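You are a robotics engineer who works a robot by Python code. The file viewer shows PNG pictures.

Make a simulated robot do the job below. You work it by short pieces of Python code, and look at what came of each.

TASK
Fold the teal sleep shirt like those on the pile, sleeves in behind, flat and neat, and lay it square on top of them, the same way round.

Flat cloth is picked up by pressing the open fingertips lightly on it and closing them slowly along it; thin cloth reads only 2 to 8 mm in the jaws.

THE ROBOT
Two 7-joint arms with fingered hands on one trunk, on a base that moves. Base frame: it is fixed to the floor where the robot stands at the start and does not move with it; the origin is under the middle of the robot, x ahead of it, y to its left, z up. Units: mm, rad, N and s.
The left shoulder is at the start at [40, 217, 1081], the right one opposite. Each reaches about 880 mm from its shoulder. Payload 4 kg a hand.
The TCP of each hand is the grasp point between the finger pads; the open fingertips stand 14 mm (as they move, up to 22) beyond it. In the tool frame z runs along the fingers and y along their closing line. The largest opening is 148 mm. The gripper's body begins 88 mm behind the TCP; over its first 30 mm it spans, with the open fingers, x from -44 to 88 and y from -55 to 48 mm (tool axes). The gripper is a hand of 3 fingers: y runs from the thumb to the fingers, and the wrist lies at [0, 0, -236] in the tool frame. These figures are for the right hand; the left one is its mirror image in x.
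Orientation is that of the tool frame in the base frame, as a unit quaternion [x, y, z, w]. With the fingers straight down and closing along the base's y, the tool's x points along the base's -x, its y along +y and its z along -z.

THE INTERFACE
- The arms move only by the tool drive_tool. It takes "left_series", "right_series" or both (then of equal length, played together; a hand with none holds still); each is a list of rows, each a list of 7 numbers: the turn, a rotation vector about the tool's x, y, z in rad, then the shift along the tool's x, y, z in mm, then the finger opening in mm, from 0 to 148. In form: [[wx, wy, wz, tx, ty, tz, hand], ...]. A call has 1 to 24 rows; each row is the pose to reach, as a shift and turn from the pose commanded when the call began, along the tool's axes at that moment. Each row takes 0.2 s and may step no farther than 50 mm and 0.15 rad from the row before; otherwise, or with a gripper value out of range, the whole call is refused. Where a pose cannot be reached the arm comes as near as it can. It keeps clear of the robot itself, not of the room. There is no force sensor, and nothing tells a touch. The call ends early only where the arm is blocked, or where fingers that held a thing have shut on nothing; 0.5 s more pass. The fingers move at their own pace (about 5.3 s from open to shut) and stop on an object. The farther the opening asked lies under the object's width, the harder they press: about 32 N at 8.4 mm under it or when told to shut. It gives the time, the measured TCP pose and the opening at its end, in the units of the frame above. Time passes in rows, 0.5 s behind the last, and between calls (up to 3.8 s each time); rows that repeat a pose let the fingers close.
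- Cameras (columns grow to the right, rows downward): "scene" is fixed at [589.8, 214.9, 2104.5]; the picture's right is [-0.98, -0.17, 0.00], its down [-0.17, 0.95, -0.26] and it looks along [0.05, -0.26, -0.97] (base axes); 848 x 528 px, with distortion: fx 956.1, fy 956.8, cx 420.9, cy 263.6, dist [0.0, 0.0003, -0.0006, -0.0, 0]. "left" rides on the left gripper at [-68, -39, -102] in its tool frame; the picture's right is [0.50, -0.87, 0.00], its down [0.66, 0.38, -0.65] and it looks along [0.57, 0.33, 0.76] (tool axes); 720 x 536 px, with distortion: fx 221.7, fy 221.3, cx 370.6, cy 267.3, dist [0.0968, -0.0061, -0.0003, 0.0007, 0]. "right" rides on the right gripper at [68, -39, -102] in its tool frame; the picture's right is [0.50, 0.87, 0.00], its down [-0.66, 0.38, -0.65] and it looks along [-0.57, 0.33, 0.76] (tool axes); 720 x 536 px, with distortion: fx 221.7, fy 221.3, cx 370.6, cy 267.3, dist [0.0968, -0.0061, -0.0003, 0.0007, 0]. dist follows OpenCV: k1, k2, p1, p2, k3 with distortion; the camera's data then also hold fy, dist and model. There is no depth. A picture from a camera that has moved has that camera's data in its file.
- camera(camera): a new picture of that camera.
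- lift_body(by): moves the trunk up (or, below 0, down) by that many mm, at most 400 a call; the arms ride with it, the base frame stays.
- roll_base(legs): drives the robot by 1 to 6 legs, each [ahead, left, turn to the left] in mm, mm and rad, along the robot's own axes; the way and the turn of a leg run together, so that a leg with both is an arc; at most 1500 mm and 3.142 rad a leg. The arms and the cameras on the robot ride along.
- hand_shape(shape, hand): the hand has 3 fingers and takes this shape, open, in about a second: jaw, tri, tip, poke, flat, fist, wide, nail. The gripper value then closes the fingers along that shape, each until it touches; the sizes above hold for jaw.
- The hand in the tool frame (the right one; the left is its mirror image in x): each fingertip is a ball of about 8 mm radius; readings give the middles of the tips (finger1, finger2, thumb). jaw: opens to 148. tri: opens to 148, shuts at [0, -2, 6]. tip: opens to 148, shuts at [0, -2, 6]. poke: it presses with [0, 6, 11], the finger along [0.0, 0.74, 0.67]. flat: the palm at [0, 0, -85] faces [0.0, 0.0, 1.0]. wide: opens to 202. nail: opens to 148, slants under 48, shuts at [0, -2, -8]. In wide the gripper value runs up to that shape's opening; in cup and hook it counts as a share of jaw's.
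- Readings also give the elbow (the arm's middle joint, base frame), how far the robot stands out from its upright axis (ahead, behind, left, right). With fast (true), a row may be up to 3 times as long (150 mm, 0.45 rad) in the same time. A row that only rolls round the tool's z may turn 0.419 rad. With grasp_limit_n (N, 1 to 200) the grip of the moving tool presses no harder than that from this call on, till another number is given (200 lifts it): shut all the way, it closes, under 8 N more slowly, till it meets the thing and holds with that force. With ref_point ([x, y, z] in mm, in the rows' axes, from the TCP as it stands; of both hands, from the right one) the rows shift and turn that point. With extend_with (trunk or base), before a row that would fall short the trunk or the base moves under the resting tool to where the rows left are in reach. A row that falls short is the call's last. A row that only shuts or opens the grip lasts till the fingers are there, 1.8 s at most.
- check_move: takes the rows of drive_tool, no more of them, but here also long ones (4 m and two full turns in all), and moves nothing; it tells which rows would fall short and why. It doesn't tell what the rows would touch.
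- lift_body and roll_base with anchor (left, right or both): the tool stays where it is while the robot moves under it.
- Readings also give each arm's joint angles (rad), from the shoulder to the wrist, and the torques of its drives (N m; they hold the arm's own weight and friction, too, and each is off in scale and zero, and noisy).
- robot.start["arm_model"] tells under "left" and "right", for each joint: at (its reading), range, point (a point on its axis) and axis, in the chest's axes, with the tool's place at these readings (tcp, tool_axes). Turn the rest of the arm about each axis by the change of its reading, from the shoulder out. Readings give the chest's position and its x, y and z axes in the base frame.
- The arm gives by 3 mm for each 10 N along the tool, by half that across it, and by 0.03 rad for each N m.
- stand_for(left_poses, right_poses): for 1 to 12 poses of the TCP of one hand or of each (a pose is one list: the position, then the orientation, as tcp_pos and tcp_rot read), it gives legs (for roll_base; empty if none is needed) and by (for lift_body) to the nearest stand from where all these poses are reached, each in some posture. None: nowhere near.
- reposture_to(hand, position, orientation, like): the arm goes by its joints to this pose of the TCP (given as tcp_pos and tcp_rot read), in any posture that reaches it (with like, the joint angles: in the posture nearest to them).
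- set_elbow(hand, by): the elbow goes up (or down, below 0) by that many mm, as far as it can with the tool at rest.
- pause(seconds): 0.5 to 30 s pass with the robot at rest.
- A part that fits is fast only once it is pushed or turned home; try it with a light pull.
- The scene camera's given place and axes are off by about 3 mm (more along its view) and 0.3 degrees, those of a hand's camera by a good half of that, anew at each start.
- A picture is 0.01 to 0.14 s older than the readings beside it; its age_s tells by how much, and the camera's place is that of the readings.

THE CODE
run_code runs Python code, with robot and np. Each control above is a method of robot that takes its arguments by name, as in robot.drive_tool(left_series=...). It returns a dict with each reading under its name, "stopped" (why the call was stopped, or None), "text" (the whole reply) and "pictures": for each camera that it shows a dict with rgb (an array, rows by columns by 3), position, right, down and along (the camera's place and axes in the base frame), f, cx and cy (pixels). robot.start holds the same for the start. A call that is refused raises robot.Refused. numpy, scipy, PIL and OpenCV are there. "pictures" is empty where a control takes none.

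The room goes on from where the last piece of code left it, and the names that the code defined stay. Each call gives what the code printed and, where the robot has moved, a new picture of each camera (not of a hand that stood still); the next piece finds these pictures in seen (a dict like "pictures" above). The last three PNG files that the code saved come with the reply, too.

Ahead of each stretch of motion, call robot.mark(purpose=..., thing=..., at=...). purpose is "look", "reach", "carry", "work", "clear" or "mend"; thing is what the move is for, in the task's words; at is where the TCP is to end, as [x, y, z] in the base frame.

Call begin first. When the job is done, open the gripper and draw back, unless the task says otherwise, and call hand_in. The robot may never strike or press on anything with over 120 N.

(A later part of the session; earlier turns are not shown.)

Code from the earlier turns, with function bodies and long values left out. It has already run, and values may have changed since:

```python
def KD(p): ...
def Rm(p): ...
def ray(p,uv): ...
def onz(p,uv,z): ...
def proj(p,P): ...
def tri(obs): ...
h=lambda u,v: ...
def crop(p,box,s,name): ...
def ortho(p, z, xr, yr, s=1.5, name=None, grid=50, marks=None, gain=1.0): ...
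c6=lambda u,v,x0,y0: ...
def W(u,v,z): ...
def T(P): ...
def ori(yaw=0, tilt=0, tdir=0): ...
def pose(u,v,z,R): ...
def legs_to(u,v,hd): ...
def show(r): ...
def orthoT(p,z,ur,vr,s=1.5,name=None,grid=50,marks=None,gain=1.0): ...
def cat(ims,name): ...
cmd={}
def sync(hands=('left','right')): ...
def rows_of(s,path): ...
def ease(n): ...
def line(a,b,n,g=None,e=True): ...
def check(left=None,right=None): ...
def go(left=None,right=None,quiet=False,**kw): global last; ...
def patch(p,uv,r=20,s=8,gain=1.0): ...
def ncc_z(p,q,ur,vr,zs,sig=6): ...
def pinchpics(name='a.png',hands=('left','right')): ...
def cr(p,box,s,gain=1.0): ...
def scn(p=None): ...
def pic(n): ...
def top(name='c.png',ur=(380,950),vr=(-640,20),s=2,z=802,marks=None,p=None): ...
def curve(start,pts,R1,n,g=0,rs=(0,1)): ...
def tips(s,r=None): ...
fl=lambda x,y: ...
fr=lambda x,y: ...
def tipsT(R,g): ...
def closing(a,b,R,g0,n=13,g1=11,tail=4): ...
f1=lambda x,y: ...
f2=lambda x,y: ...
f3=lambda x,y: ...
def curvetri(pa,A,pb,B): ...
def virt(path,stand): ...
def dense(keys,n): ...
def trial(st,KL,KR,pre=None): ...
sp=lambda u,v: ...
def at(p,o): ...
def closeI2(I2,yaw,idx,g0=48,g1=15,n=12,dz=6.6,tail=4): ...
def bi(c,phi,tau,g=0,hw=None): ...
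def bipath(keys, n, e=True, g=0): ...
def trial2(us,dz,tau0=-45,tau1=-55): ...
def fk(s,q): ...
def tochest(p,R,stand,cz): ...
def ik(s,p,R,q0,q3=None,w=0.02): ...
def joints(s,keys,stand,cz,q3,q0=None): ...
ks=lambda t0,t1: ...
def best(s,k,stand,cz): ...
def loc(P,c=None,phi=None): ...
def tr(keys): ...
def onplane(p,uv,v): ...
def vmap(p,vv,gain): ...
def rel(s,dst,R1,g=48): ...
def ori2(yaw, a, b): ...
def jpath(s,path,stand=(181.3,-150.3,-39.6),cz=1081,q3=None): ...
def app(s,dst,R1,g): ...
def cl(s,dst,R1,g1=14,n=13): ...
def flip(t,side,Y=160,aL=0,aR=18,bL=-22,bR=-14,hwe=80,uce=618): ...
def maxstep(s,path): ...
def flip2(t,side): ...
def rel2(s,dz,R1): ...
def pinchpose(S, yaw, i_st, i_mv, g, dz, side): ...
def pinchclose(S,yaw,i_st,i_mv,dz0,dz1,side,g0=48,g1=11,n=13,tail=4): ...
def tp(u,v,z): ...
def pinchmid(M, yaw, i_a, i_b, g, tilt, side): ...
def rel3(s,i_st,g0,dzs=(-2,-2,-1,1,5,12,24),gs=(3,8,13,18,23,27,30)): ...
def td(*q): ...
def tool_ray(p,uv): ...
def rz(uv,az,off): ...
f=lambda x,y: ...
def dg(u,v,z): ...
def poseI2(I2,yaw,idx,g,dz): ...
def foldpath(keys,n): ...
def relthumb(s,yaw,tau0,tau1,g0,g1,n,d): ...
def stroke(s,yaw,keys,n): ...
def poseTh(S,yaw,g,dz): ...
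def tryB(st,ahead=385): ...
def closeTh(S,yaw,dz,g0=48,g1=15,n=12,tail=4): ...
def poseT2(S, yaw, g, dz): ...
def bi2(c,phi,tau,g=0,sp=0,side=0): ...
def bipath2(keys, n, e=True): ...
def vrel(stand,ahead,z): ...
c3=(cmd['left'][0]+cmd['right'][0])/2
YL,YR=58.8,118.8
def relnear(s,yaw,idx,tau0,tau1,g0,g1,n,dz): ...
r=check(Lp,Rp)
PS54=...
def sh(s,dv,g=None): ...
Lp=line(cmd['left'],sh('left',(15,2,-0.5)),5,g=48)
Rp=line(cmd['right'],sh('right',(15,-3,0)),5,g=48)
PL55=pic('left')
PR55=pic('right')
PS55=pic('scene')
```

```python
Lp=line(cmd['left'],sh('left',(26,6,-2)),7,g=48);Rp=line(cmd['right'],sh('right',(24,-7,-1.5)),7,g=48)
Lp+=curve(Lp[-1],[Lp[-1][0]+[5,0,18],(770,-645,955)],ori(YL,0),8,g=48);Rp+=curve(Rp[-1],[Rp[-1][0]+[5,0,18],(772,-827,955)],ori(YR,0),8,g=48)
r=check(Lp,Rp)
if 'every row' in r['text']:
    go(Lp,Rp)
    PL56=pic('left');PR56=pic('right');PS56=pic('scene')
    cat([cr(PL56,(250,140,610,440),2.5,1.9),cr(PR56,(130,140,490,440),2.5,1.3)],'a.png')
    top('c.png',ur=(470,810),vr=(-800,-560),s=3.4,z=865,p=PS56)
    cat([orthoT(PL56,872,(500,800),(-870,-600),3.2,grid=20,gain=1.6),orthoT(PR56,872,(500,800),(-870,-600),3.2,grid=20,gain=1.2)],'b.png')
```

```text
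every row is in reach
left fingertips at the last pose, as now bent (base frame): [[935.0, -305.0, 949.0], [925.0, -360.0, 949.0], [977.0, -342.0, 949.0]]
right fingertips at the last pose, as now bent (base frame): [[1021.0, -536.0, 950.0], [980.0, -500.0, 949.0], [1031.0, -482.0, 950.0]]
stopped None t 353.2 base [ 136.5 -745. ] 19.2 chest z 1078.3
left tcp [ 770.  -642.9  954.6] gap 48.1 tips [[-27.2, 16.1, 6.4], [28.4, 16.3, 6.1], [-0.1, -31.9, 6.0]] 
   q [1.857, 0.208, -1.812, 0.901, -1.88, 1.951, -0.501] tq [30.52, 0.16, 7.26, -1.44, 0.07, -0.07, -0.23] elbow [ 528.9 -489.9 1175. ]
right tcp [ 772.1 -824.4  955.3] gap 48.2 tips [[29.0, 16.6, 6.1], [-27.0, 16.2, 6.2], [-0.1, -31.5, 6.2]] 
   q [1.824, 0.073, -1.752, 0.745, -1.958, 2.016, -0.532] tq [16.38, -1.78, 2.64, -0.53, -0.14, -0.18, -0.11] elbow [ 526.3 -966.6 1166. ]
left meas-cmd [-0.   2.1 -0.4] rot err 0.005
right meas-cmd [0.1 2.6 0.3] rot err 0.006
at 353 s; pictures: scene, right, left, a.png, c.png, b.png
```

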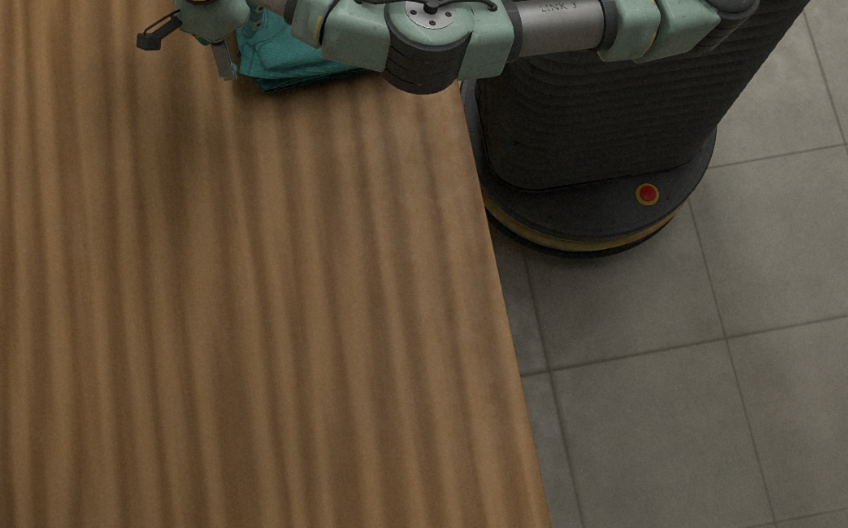

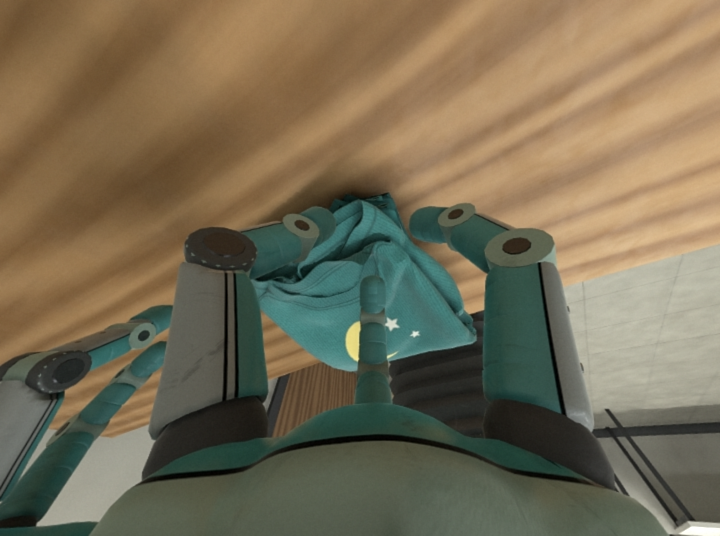

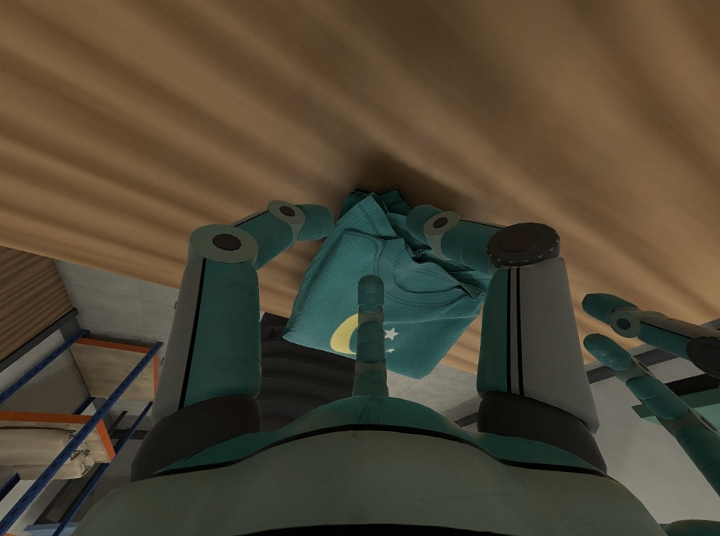

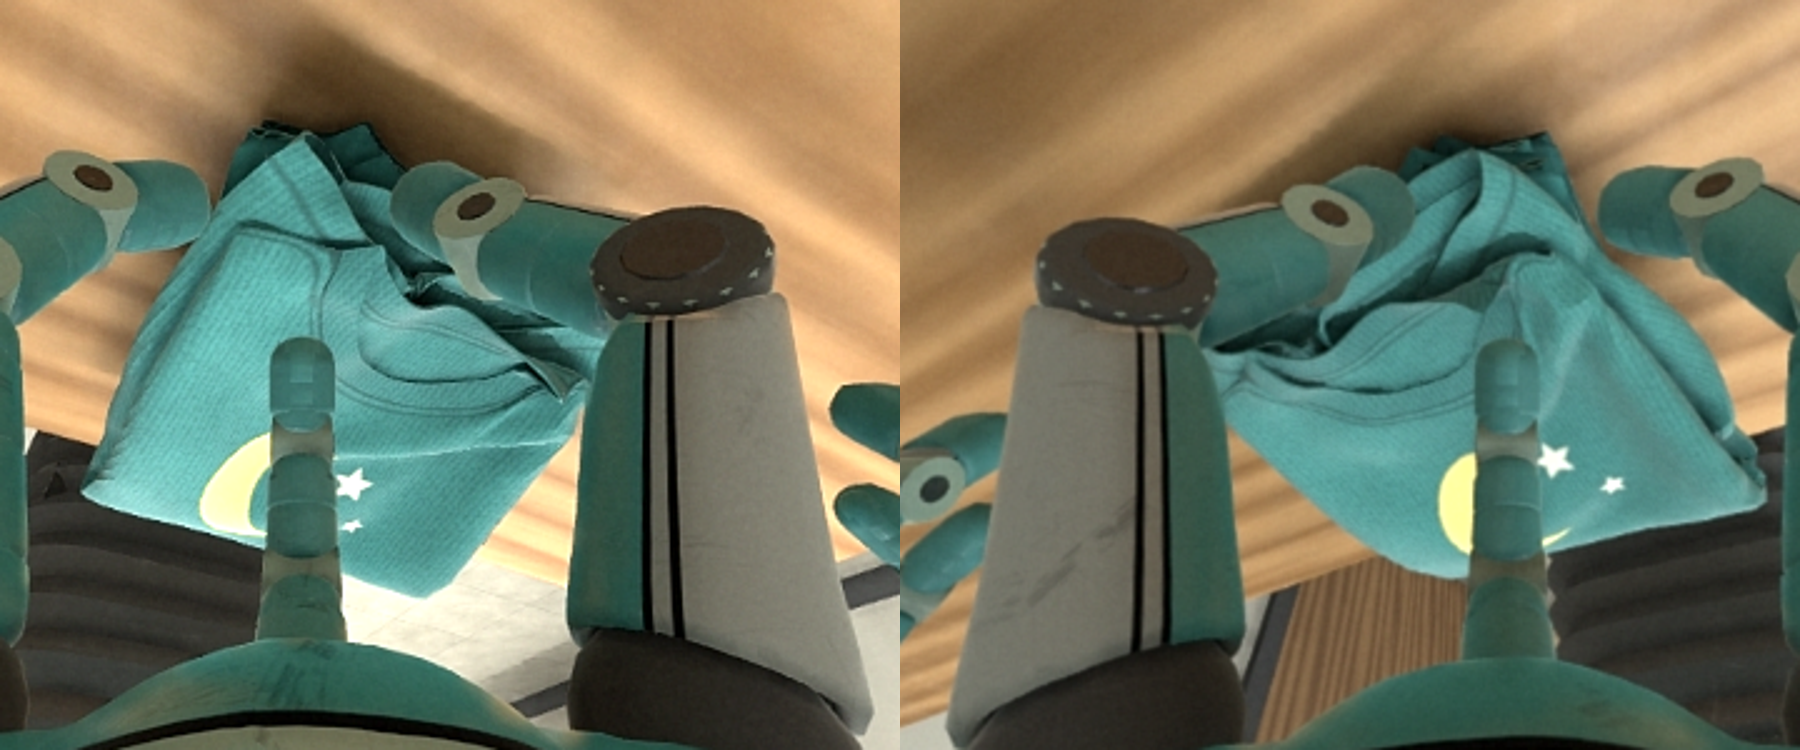

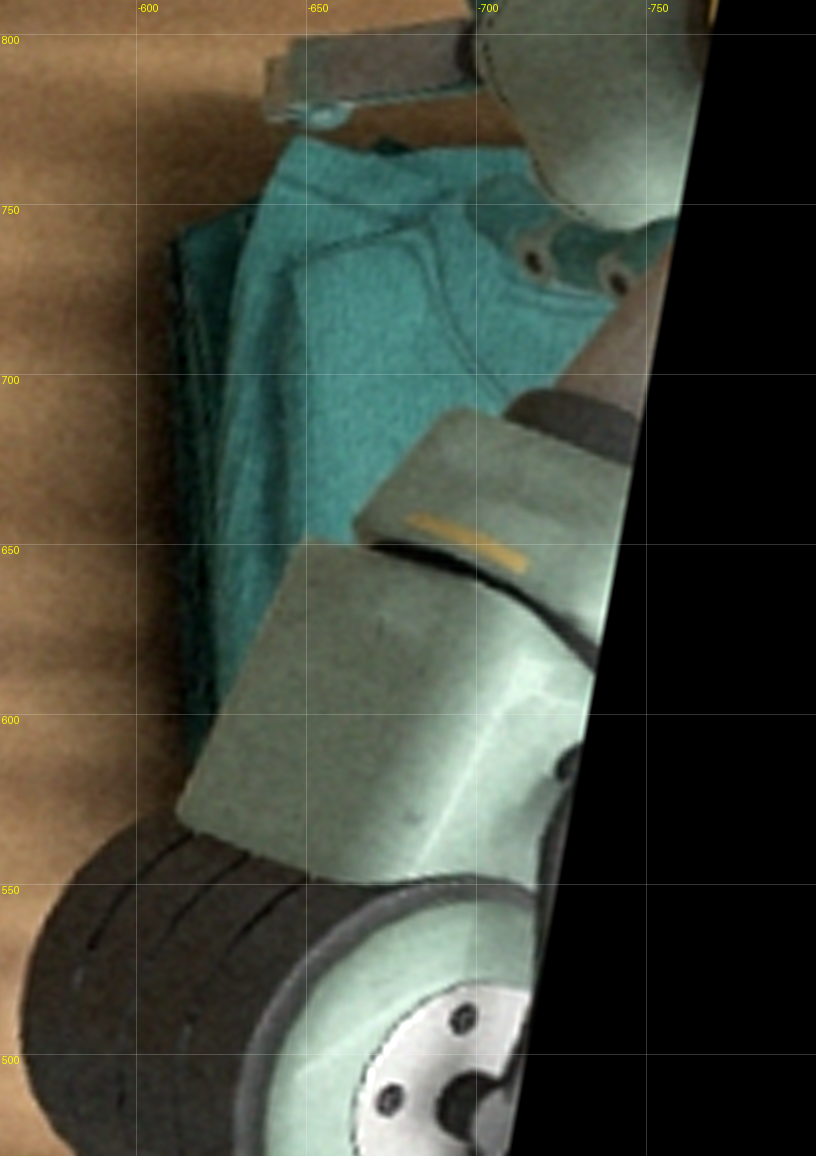

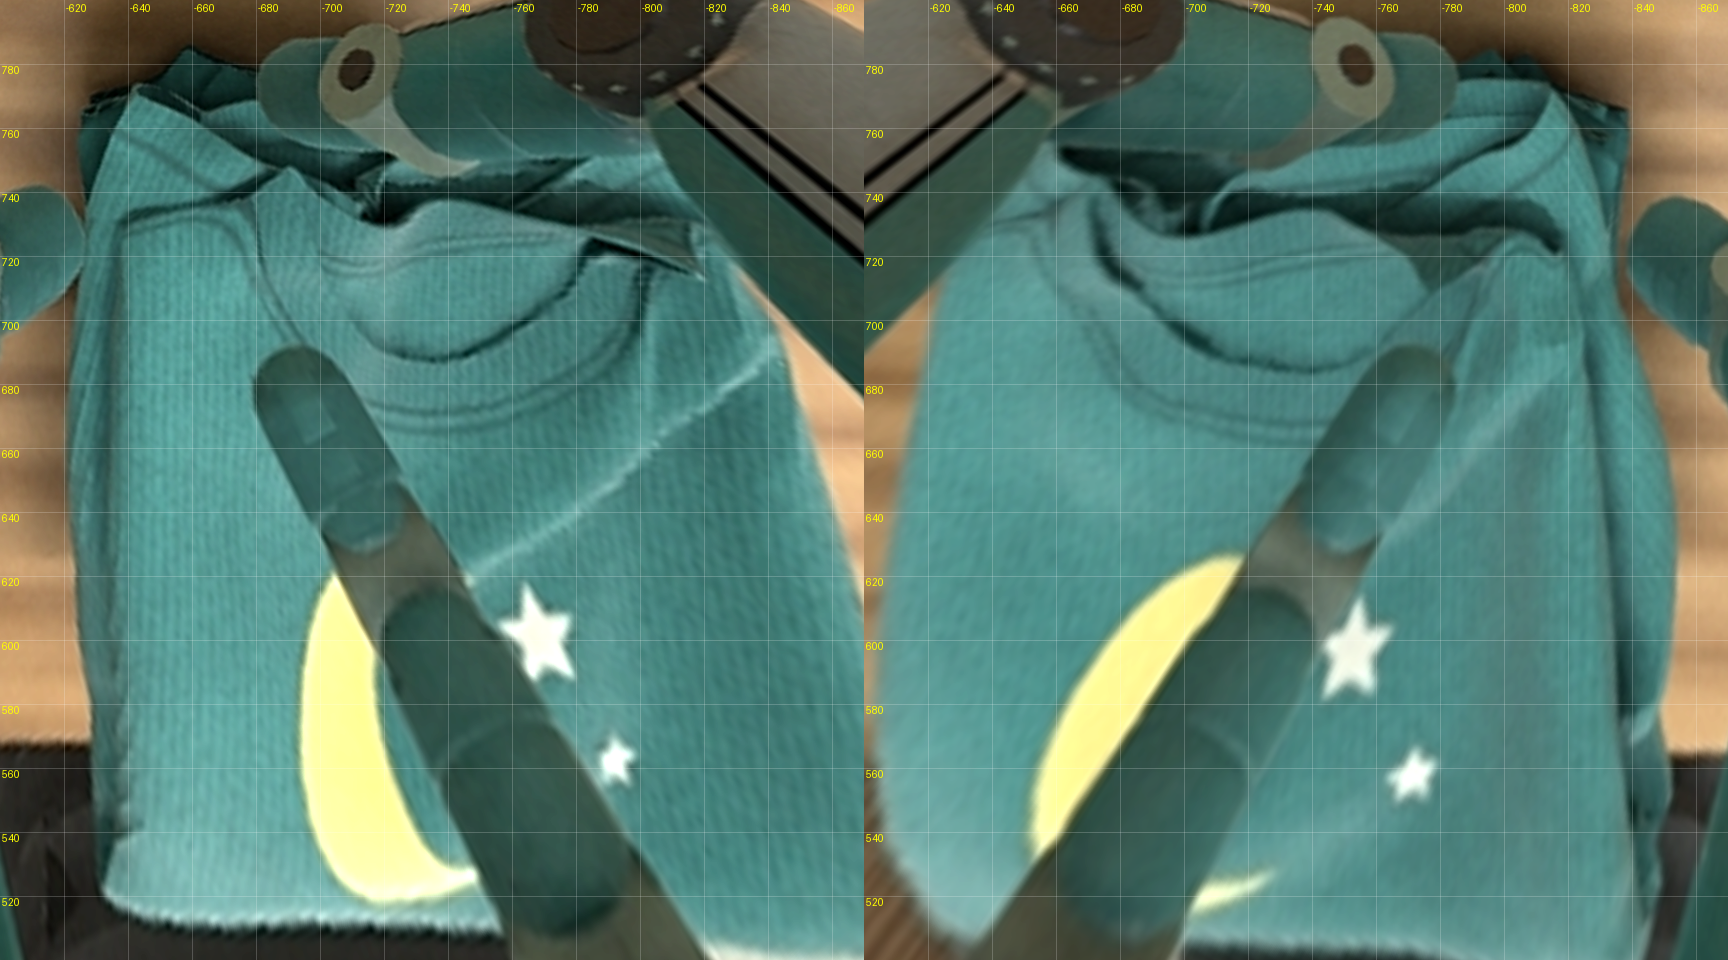

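```python
def avg(n,k=6):
    p=dict(pic(n));p['rgb']=np.mean([pic(n)['rgb'].astype(float) for i in range(k)],0).astype('f4');return p
AL=avg('left');AR=avg('right');AS=avg('scene')
cr(AL,(275,180,500,390),6,2.0).save('a.png');cr(AR,(240,185,490,385),6,1.35).save('b.png')
cr(AS,(225,0,385,100),9,2.0).save('c.png')
print(T(AL['position']),T(AR['position']))
```

```text
[ 838.5 -604.7 1056.6] [ 838.4 -864.8 1058.2]
at 353 s; pictures: a.png, b.png, c.png
```

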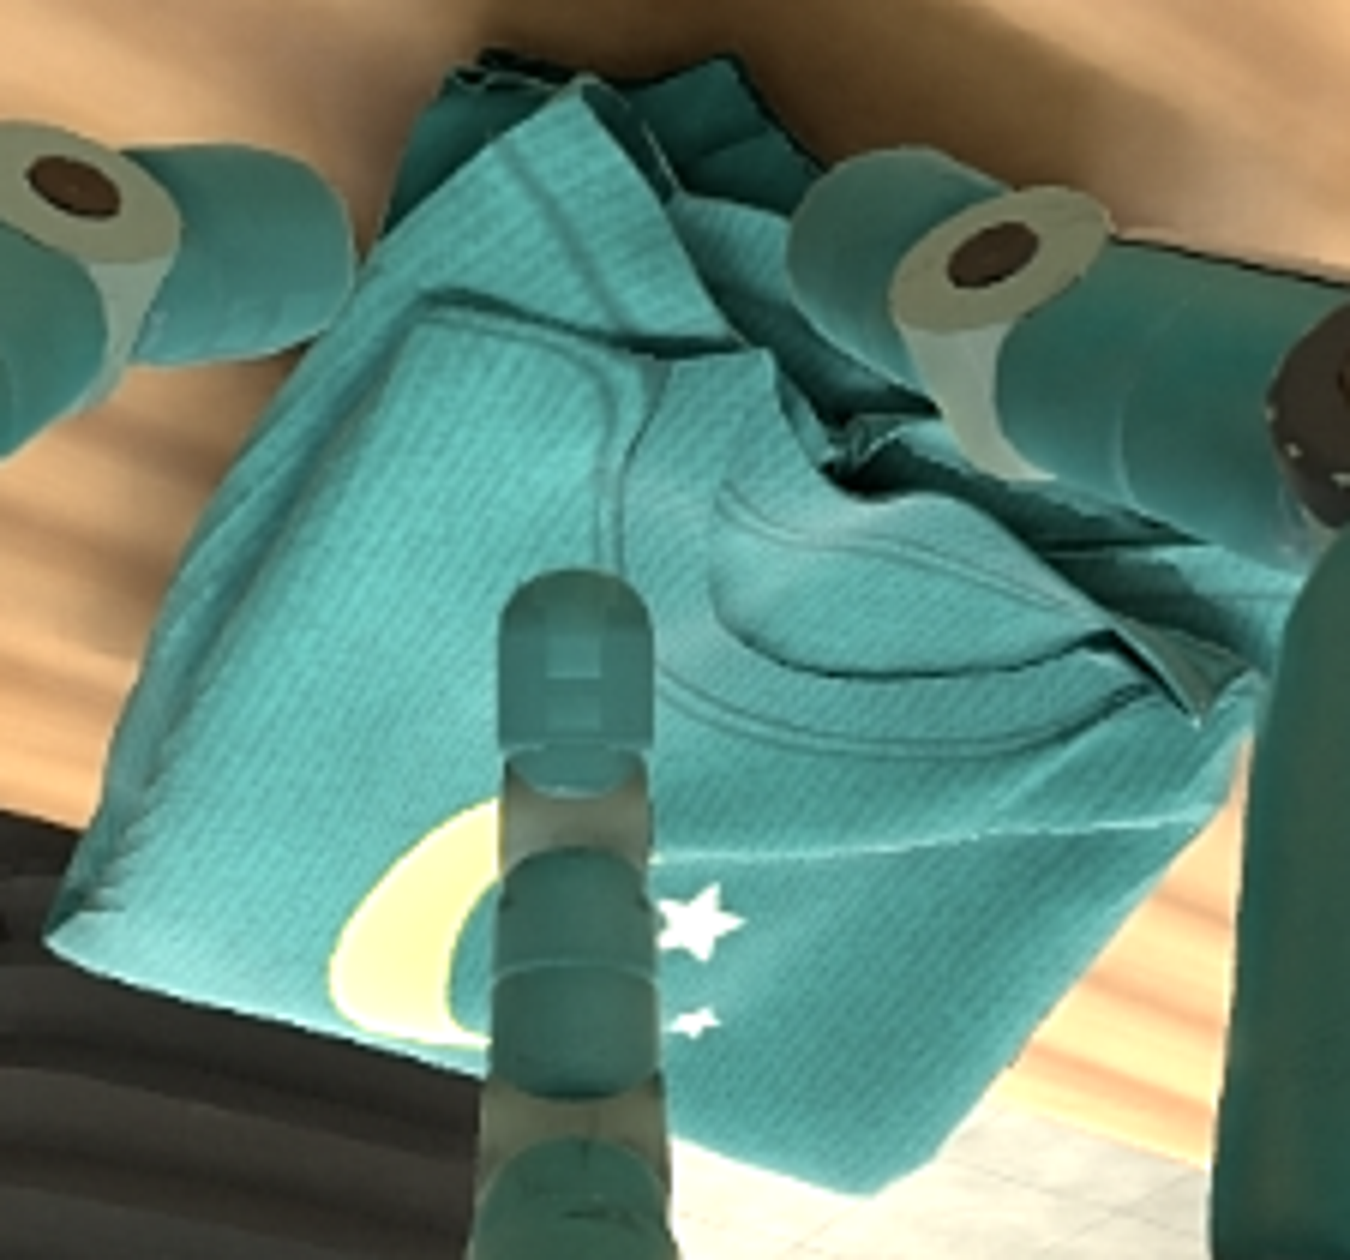

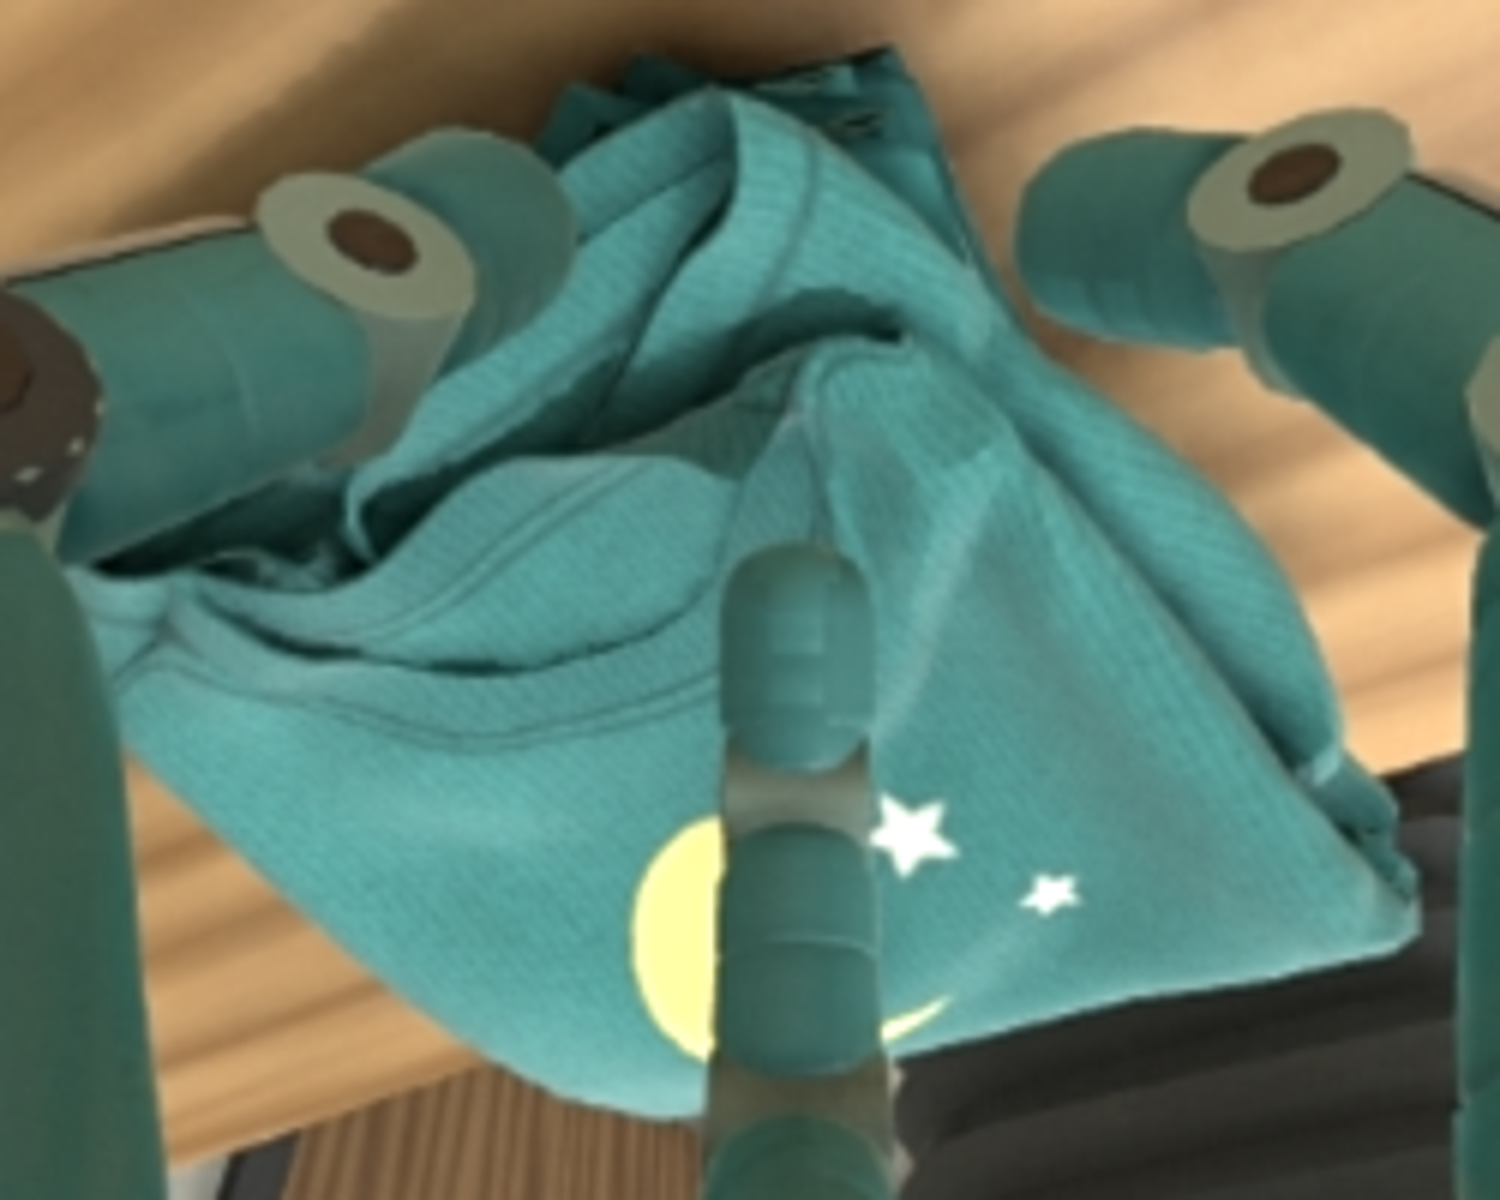

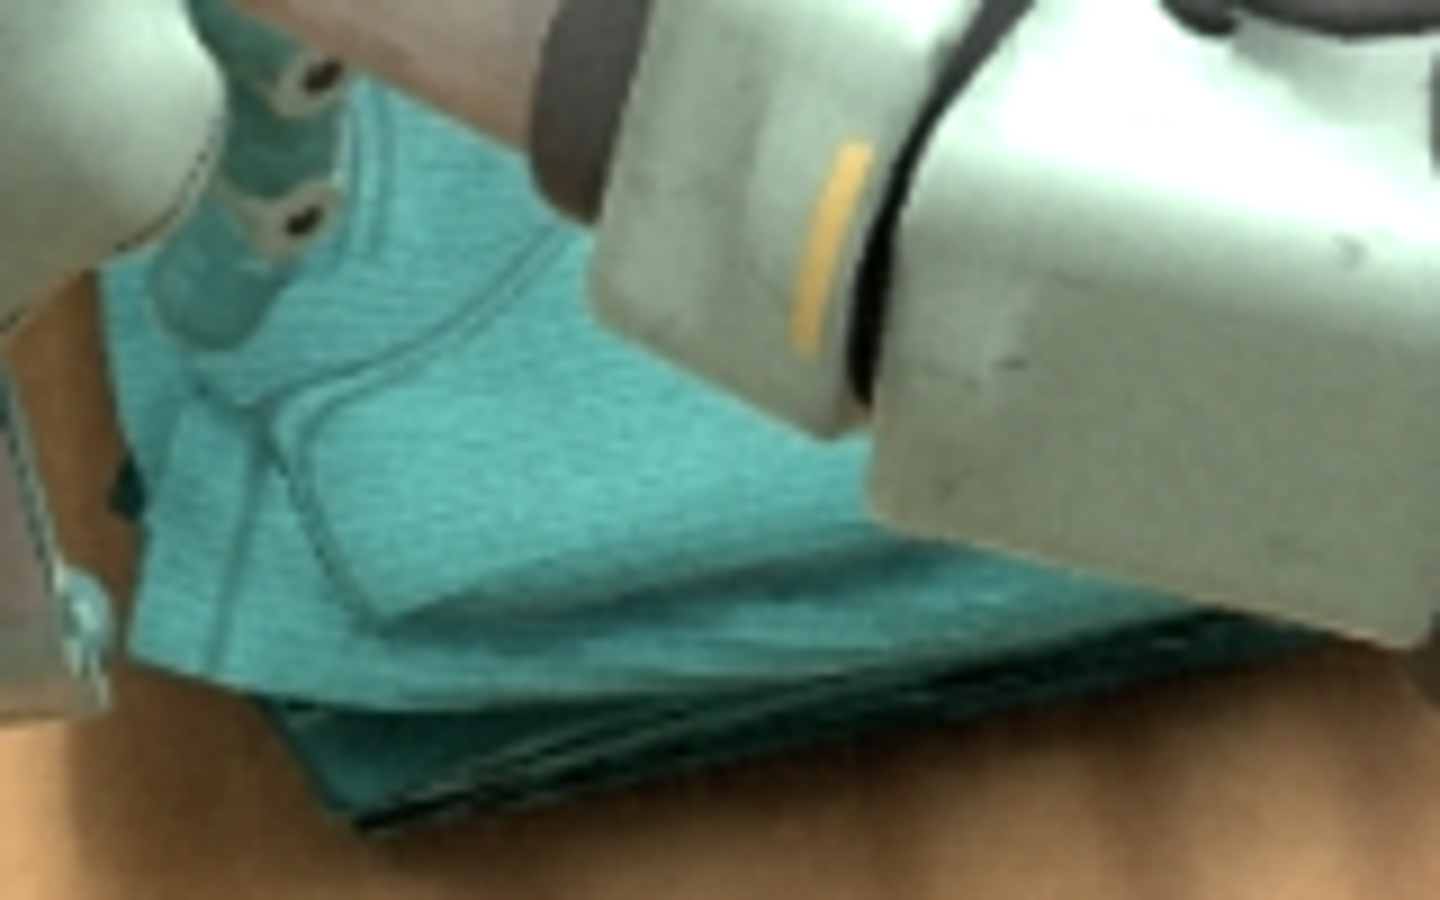

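```python
fl=lambda x,y:(275+x/6-.5,180+y/6-.5);fr=lambda x,y:(240+x/6-.5,185+y/6-.5);fs=lambda x,y:(225+x/9-.5,y/9-.5)
SS=scn(AS)
for n,obs in [('tip L',[(AL,fl(765,350)),(AR,fr(175,580))]),('tip R',[(AL,fl(1200,725)),(AR,fr(745,480))]),('star',[(AL,fl(700,925)),(AR,fr(912,835))]),('star s',[(AL,fl(693,1022)),(AR,fr(1050,893))]),
 ('sh R',[(AL,fl(1255,675)),(AR,fr(905,340))]),('sh L',[(AL,fl(430,305)),(SS,fs(375,630))]),('hem L',[(AL,fl(582,85)),(SS,fs(130,655))]),('neck seam L',[(AL,fl(640,355)),(AR,fr(120,610))]),('back collar mid',[(AL,fl(960,500)),(AR,fr(520,458))])]:
    X,e=tri(obs);print(n,T(X).round(1),e)
from scipy.ndimage import gaussian_filter as gf
def og(p,z):
    q=dict(p);q['rgb']=np.clip(p['rgb']*1.5,0,255).astype('u1');a=np.asarray(orthoT(q,z,(500,790),(-870,-600),1.5,grid=0)).astype(float)[...,1]
    return gf(a,0.8)-gf(a,4)
zs=np.arange(855,915,1.5);sc=[]
for z in zs:
    a=og(AL,z);b=og(AR,z);a=a/np.sqrt(gf(a*a,5)+1);b=b/np.sqrt(gf(b*b,5)+1);sc.append(gf(a*b,9))
sc=np.array(sc);zb=zs[sc.argmax(0)];cf=sc.max(0)
for u in range(740,520,-20):
    print(u,[('%3d'%(zb[int((790-u)*1.5),int((-600-v)*1.5)]-800) if cf[int((790-u)*1.5),int((-600-v)*1.5)]>.3 else '  .') for v in range(-640,-841,-20)])
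```

```text
tip L [ 751.7 -685.   884.3] [1.8, 1.8]
tip R [ 728.8 -790.6  898.1] [1.8, 1.8]
star [ 612.9 -760.9  883.1] [1.4, 1.4]
star s [ 580.7 -778.9  885.7] [1.0, 1.0]
sh R [ 726.1 -818.1  873.9] [3.8, 3.8]
sh L [ 730.8 -638.3  875.3] [0.5, 0.5]
hem L [ 770.1 -644.1  868.5] [0.9, 0.9]
neck seam L [ 746.2 -668.1  883.6] [2.4, 2.4]
back collar mid [ 732.6 -743.3  866.6] [1.8, 1.8]
740 ['  .', '  .', '  .', '  .', ' 74', '  .', ' 86', ' 67', '  .', ' 58', '  .']
720 ['  .', '  .', '  .', '  .', '  .', '  .', '  .', '  .', '  .', '  .', '  .']
700 ['  .', '  .', '  .', '  .', ' 82', '  .', '  .', '  .', ' 70', '  .', ' 82']
680 ['  .', '  .', '  .', '  .', ' 85', '  .', '  .', '  .', '  .', ' 56', '  .']
660 ['  .', '  .', '  .', '  .', '  .', '  .', '  .', '  .', '  .', ' 55', '  .']
640 ['  .', '  .', '  .', '  .', '  .', '  .', ' 82', '  .', '  .', '  .', '  .']
620 ['  .', '  .', '  .', '  .', '  .', ' 80', '  .', '  .', '  .', '  .', '  .']
600 ['  .', '  .', '  .', '  .', '  .', '  .', '  .', '  .', '  .', '  .', '  .']
580 ['  .', '  .', '  .', '  .', '  .', '  .', '  .', '  .', '  .', '  .', '  .']
560 ['  .', '  .', '  .', '  .', '  .', '  .', '  .', '  .', '103', '106', '104']
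540 [' 59', '  .', '  .', '  .', '  .', '  .', '  .', '  .', '  .', ' 95', '  .']
at 353 s; pictures: none, as the robot has not moved
```

```python
RL0=ori(YL,0);RR0=ori(YR,0)
Lp=curve(cmd['left'],[(730,-657,925),(708,-664,897)],RL0,9,g=0);Rp=curve(cmd['right'],[(727,-815,928),(700,-808,899)],RR0,9,g=0)
Lp=[(p,R,max(0,48-6*(i+1))) for i,(p,R,g) in enumerate(Lp)];Rp=[(p,R,max(0,48-6*(i+1))) for i,(p,R,g) in enumerate(Rp)]
Lp+=[(np.array([708,-664,z]),RL0,0) for z in(889,883,879.5)];Rp+=[(np.array([700,-808,z]),RR0,0) for z in(890,883,879.5)]
r=check(Lp,Rp)
if 'every row' in r['text']:
    robot.mark(purpose='work',thing='draw the upper half of the teal sleep shirt smooth',at=list(map(float,W(730,-662,879))))
    go(Lp,Rp);print(tips('left').round(1),tips('right').round(1))
    PL57=pic('left');PR57=pic('right');PS57=pic('scene')
    cat([cr(PL57,(250,150,540,420),3,1.9),cr(PR57,(210,150,500,420),3,1.3)],'a.png')
    cat([orthoT(PL57,872,(500,800),(-870,-600),3.2,grid=20,gain=1.6),orthoT(PR57,872,(500,800),(-870,-600),3.2,grid=20,gain=1.2)],'b.png')
```

```text
every row is in reach
left fingertips at the last pose, as now bent (base frame): [[884.0, -345.0, 873.0], [873.0, -400.0, 873.0], [925.0, -381.0, 873.0]]
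right fingertips at the last pose, as now bent (base frame): [[947.0, -543.0, 874.0], [906.0, -507.0, 874.0], [957.0, -489.0, 874.0]]
stopped None t 356.1 base [ 136.5 -745. ] 19.2 chest z 1078.5
left tcp [ 707.7 -661.8  885.8] gap 0.0 tips [[-4.6, 3.2, 7.7], [4.8, 4.3, 6.4], [0.3, -5.0, 8.4]] 
   q [1.752, 0.34, -1.747, 1.351, -1.946, 1.794, -0.098] tq [18.09, -1.95, 3.86, 0.02, 0.79, 0.07, -0.3] elbow [ 528.5 -441.8 1138. ]
right tcp [ 699.  -806.8  886.8] gap 0.0 tips [[5.0, 4.3, 8.6], [-6.2, 2.9, 8.1], [0.2, -6.4, 7.7]] 
   q [1.714, 0.248, -1.674, 1.312, -2.023, 1.868, -0.059] tq [10.79, -4.86, 1.19, 1.15, 0.27, -0.22, -0.12] elbow [  527.4 -1030.   1128. ]
left meas-cmd [-0.3  2.2  6.3] rot err 0.01
right meas-cmd [-1.   1.2  7.3] rot err 0.007
[[ 707.5 -656.3  878.1]
 [ 701.6 -663.7  879.3]
 [ 711.9 -664.7  877.4]] [[ 697.7 -813.3  878.2]
 [ 693.5 -802.8  878.7]
 [ 704.8 -803.9  879.1]]
at 356 s; pictures: scene, right, left, a.png, b.png
```

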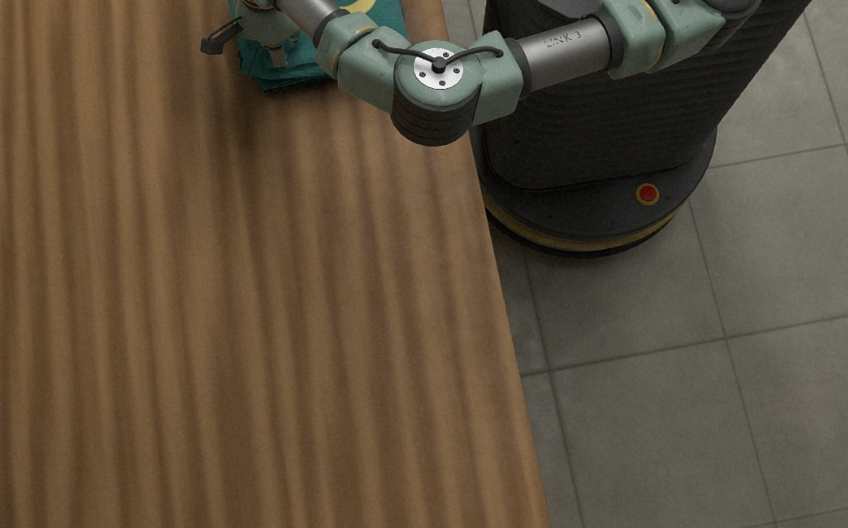

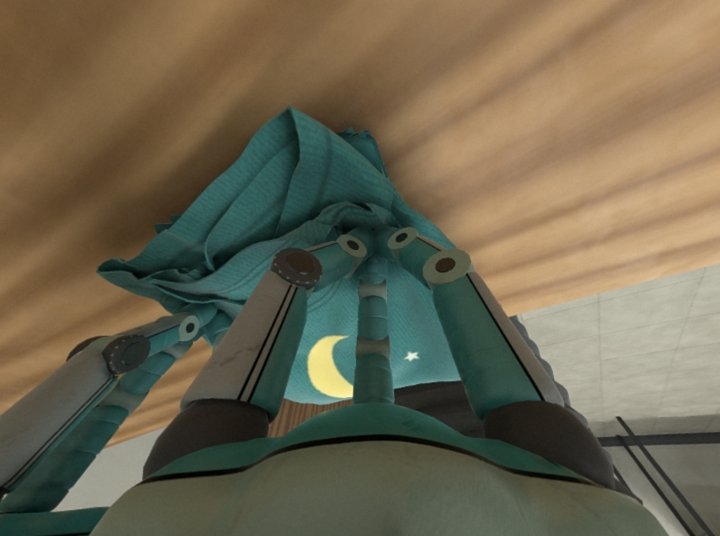

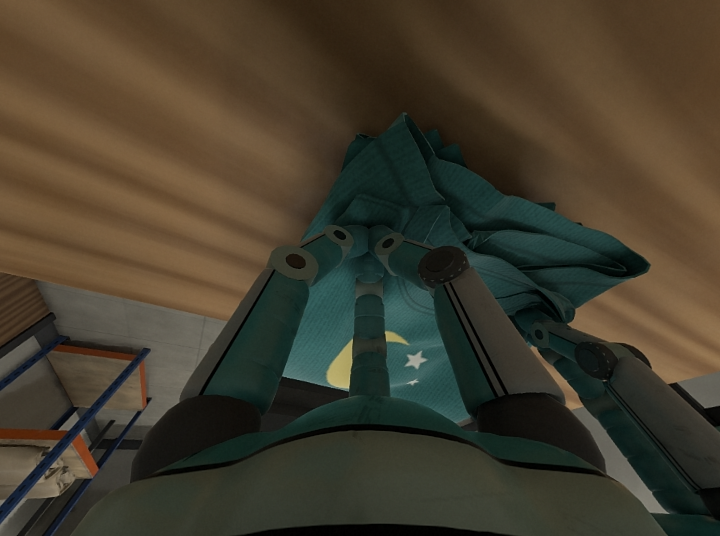

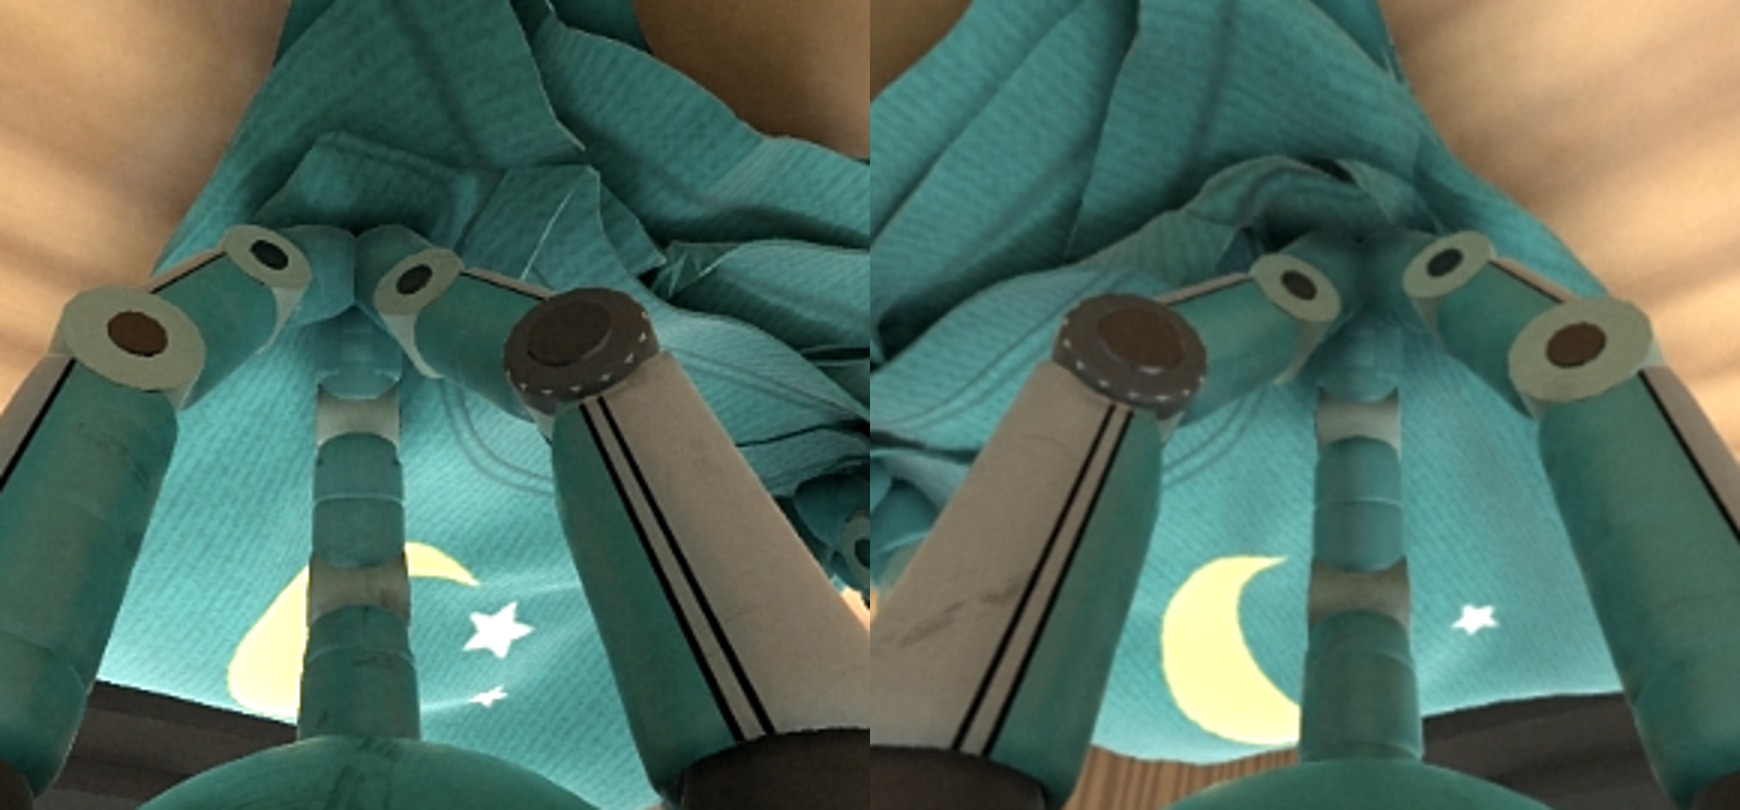

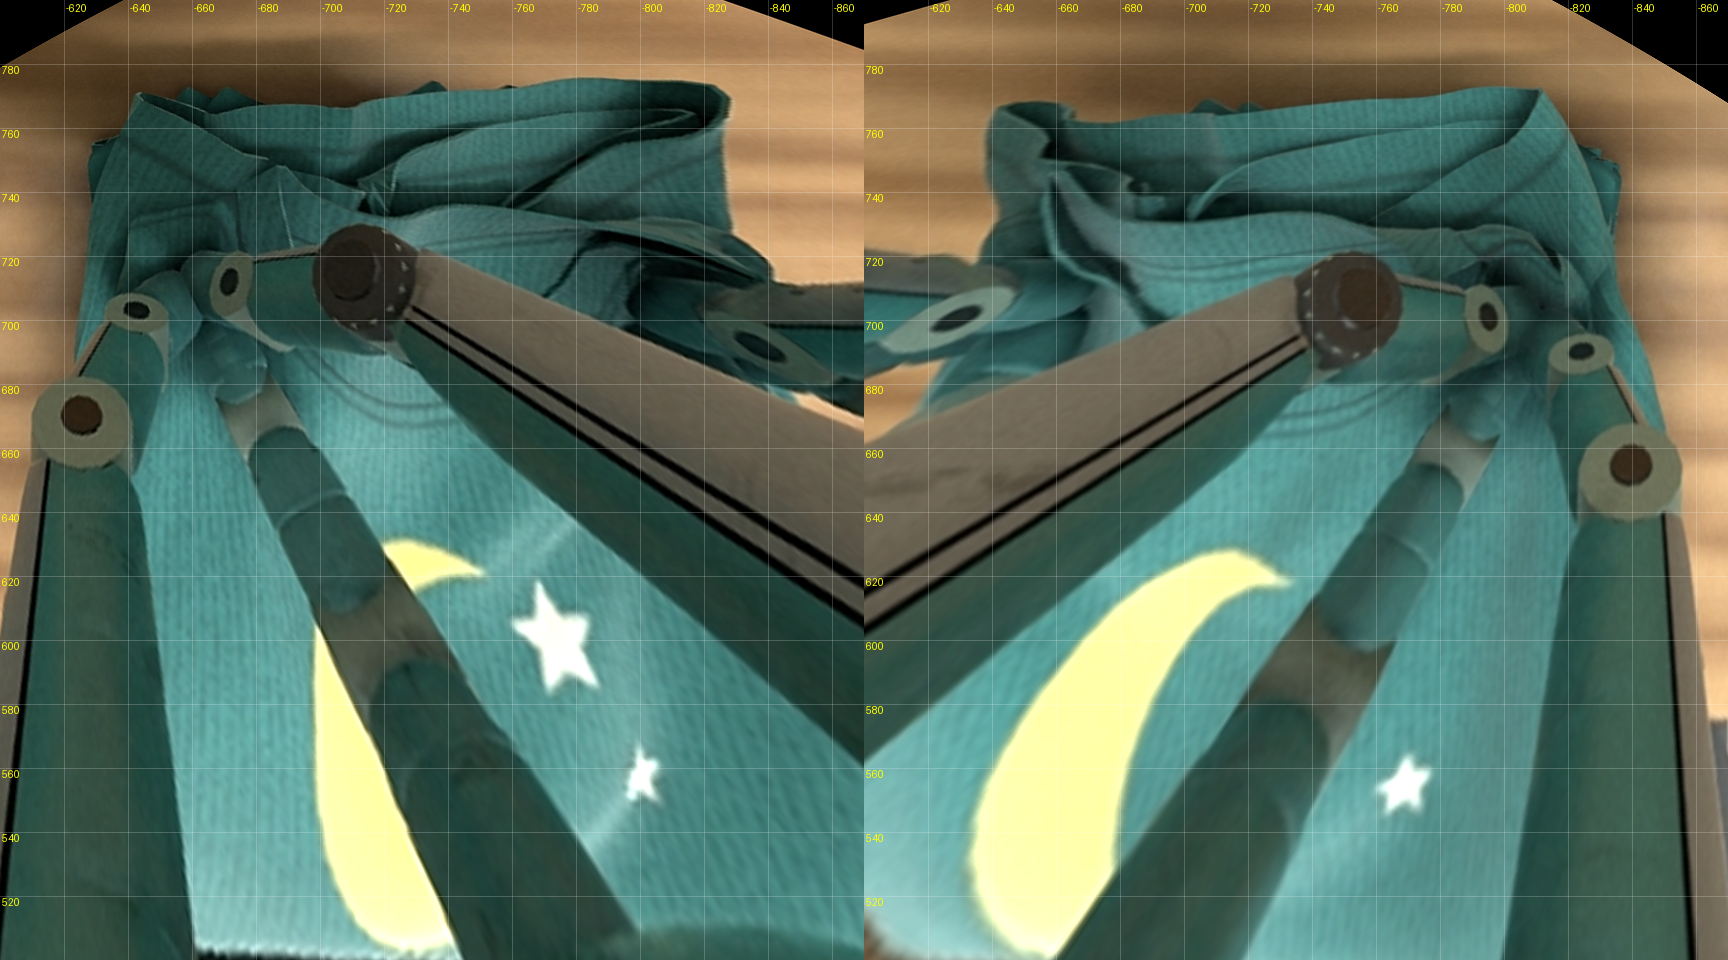

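```python
Lp=[(np.array([708,-664,z]),RL0,0) for z in(883,885.2)];Rp=[(np.array([700,-808,z]),RR0,0) for z in(883.5,886)]
Lp+=line(Lp[-1],(np.array([719,-664,885.2]),RL0,0),4,g=0);Rp+=line(Rp[-1],(np.array([711,-811,886]),RR0,0),4,g=0)
go(Lp,Rp);print(tips('left').round(1),tips('right').round(1))
PL58=pic('left');PR58=pic('right');PS58=pic('scene')
cat([orthoT(scn(p),865,(470,810),(-800,-560),3.2,gain=1.6) for p in(PS57,PS58)],'c.png')
cat([orthoT(PL58,872,(500,800),(-870,-600),3.2,grid=20,gain=1.6),orthoT(PR58,872,(500,800),(-870,-600),3.2,grid=20,gain=1.2)],'b.png')
```

```text
stopped None t 357.7 base [ 136.4 -745. ] 19.2 chest z 1078.3
left tcp [ 716.6 -662.3  887.1] gap 0.0 tips [[-5.2, 5.5, 8.5], [5.8, 5.2, 7.9], [0.5, -3.9, 7.7]] 
   q [1.756, 0.319, -1.756, 1.292, -1.932, 1.805, -0.143] tq [25.7, -0.51, 6.95, -1.86, -0.59, -0.61, -0.31] elbow [ 529.9 -449.8 1139. ]
right tcp [ 708.1 -808.9  887.9] gap 0.0 tips [[4.7, 5.1, 8.5], [-6.3, 4.1, 8.2], [-0.4, -5.1, 7.4]] 
   q [1.719, 0.236, -1.682, 1.258, -2.011, 1.873, -0.106] tq [14.47, -2.81, 2.77, -0.48, -0.76, -0.56, -0.11] elbow [  527.9 -1025.9  1129. ]
left meas-cmd [-2.4  1.7  1.9] rot err 0.006
right meas-cmd [-2.9  2.1  1.9] rot err 0.004
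[[ 714.6 -655.   878.6]
 [ 709.2 -664.6  879.2]
 [ 719.7 -664.8  879.4]] [[ 706.  -815.5  879.4]
 [ 701.5 -805.4  879.7]
 [ 712.4 -806.1  880.5]]
at 358 s; pictures: scene, right, left, c.png, b.png
```

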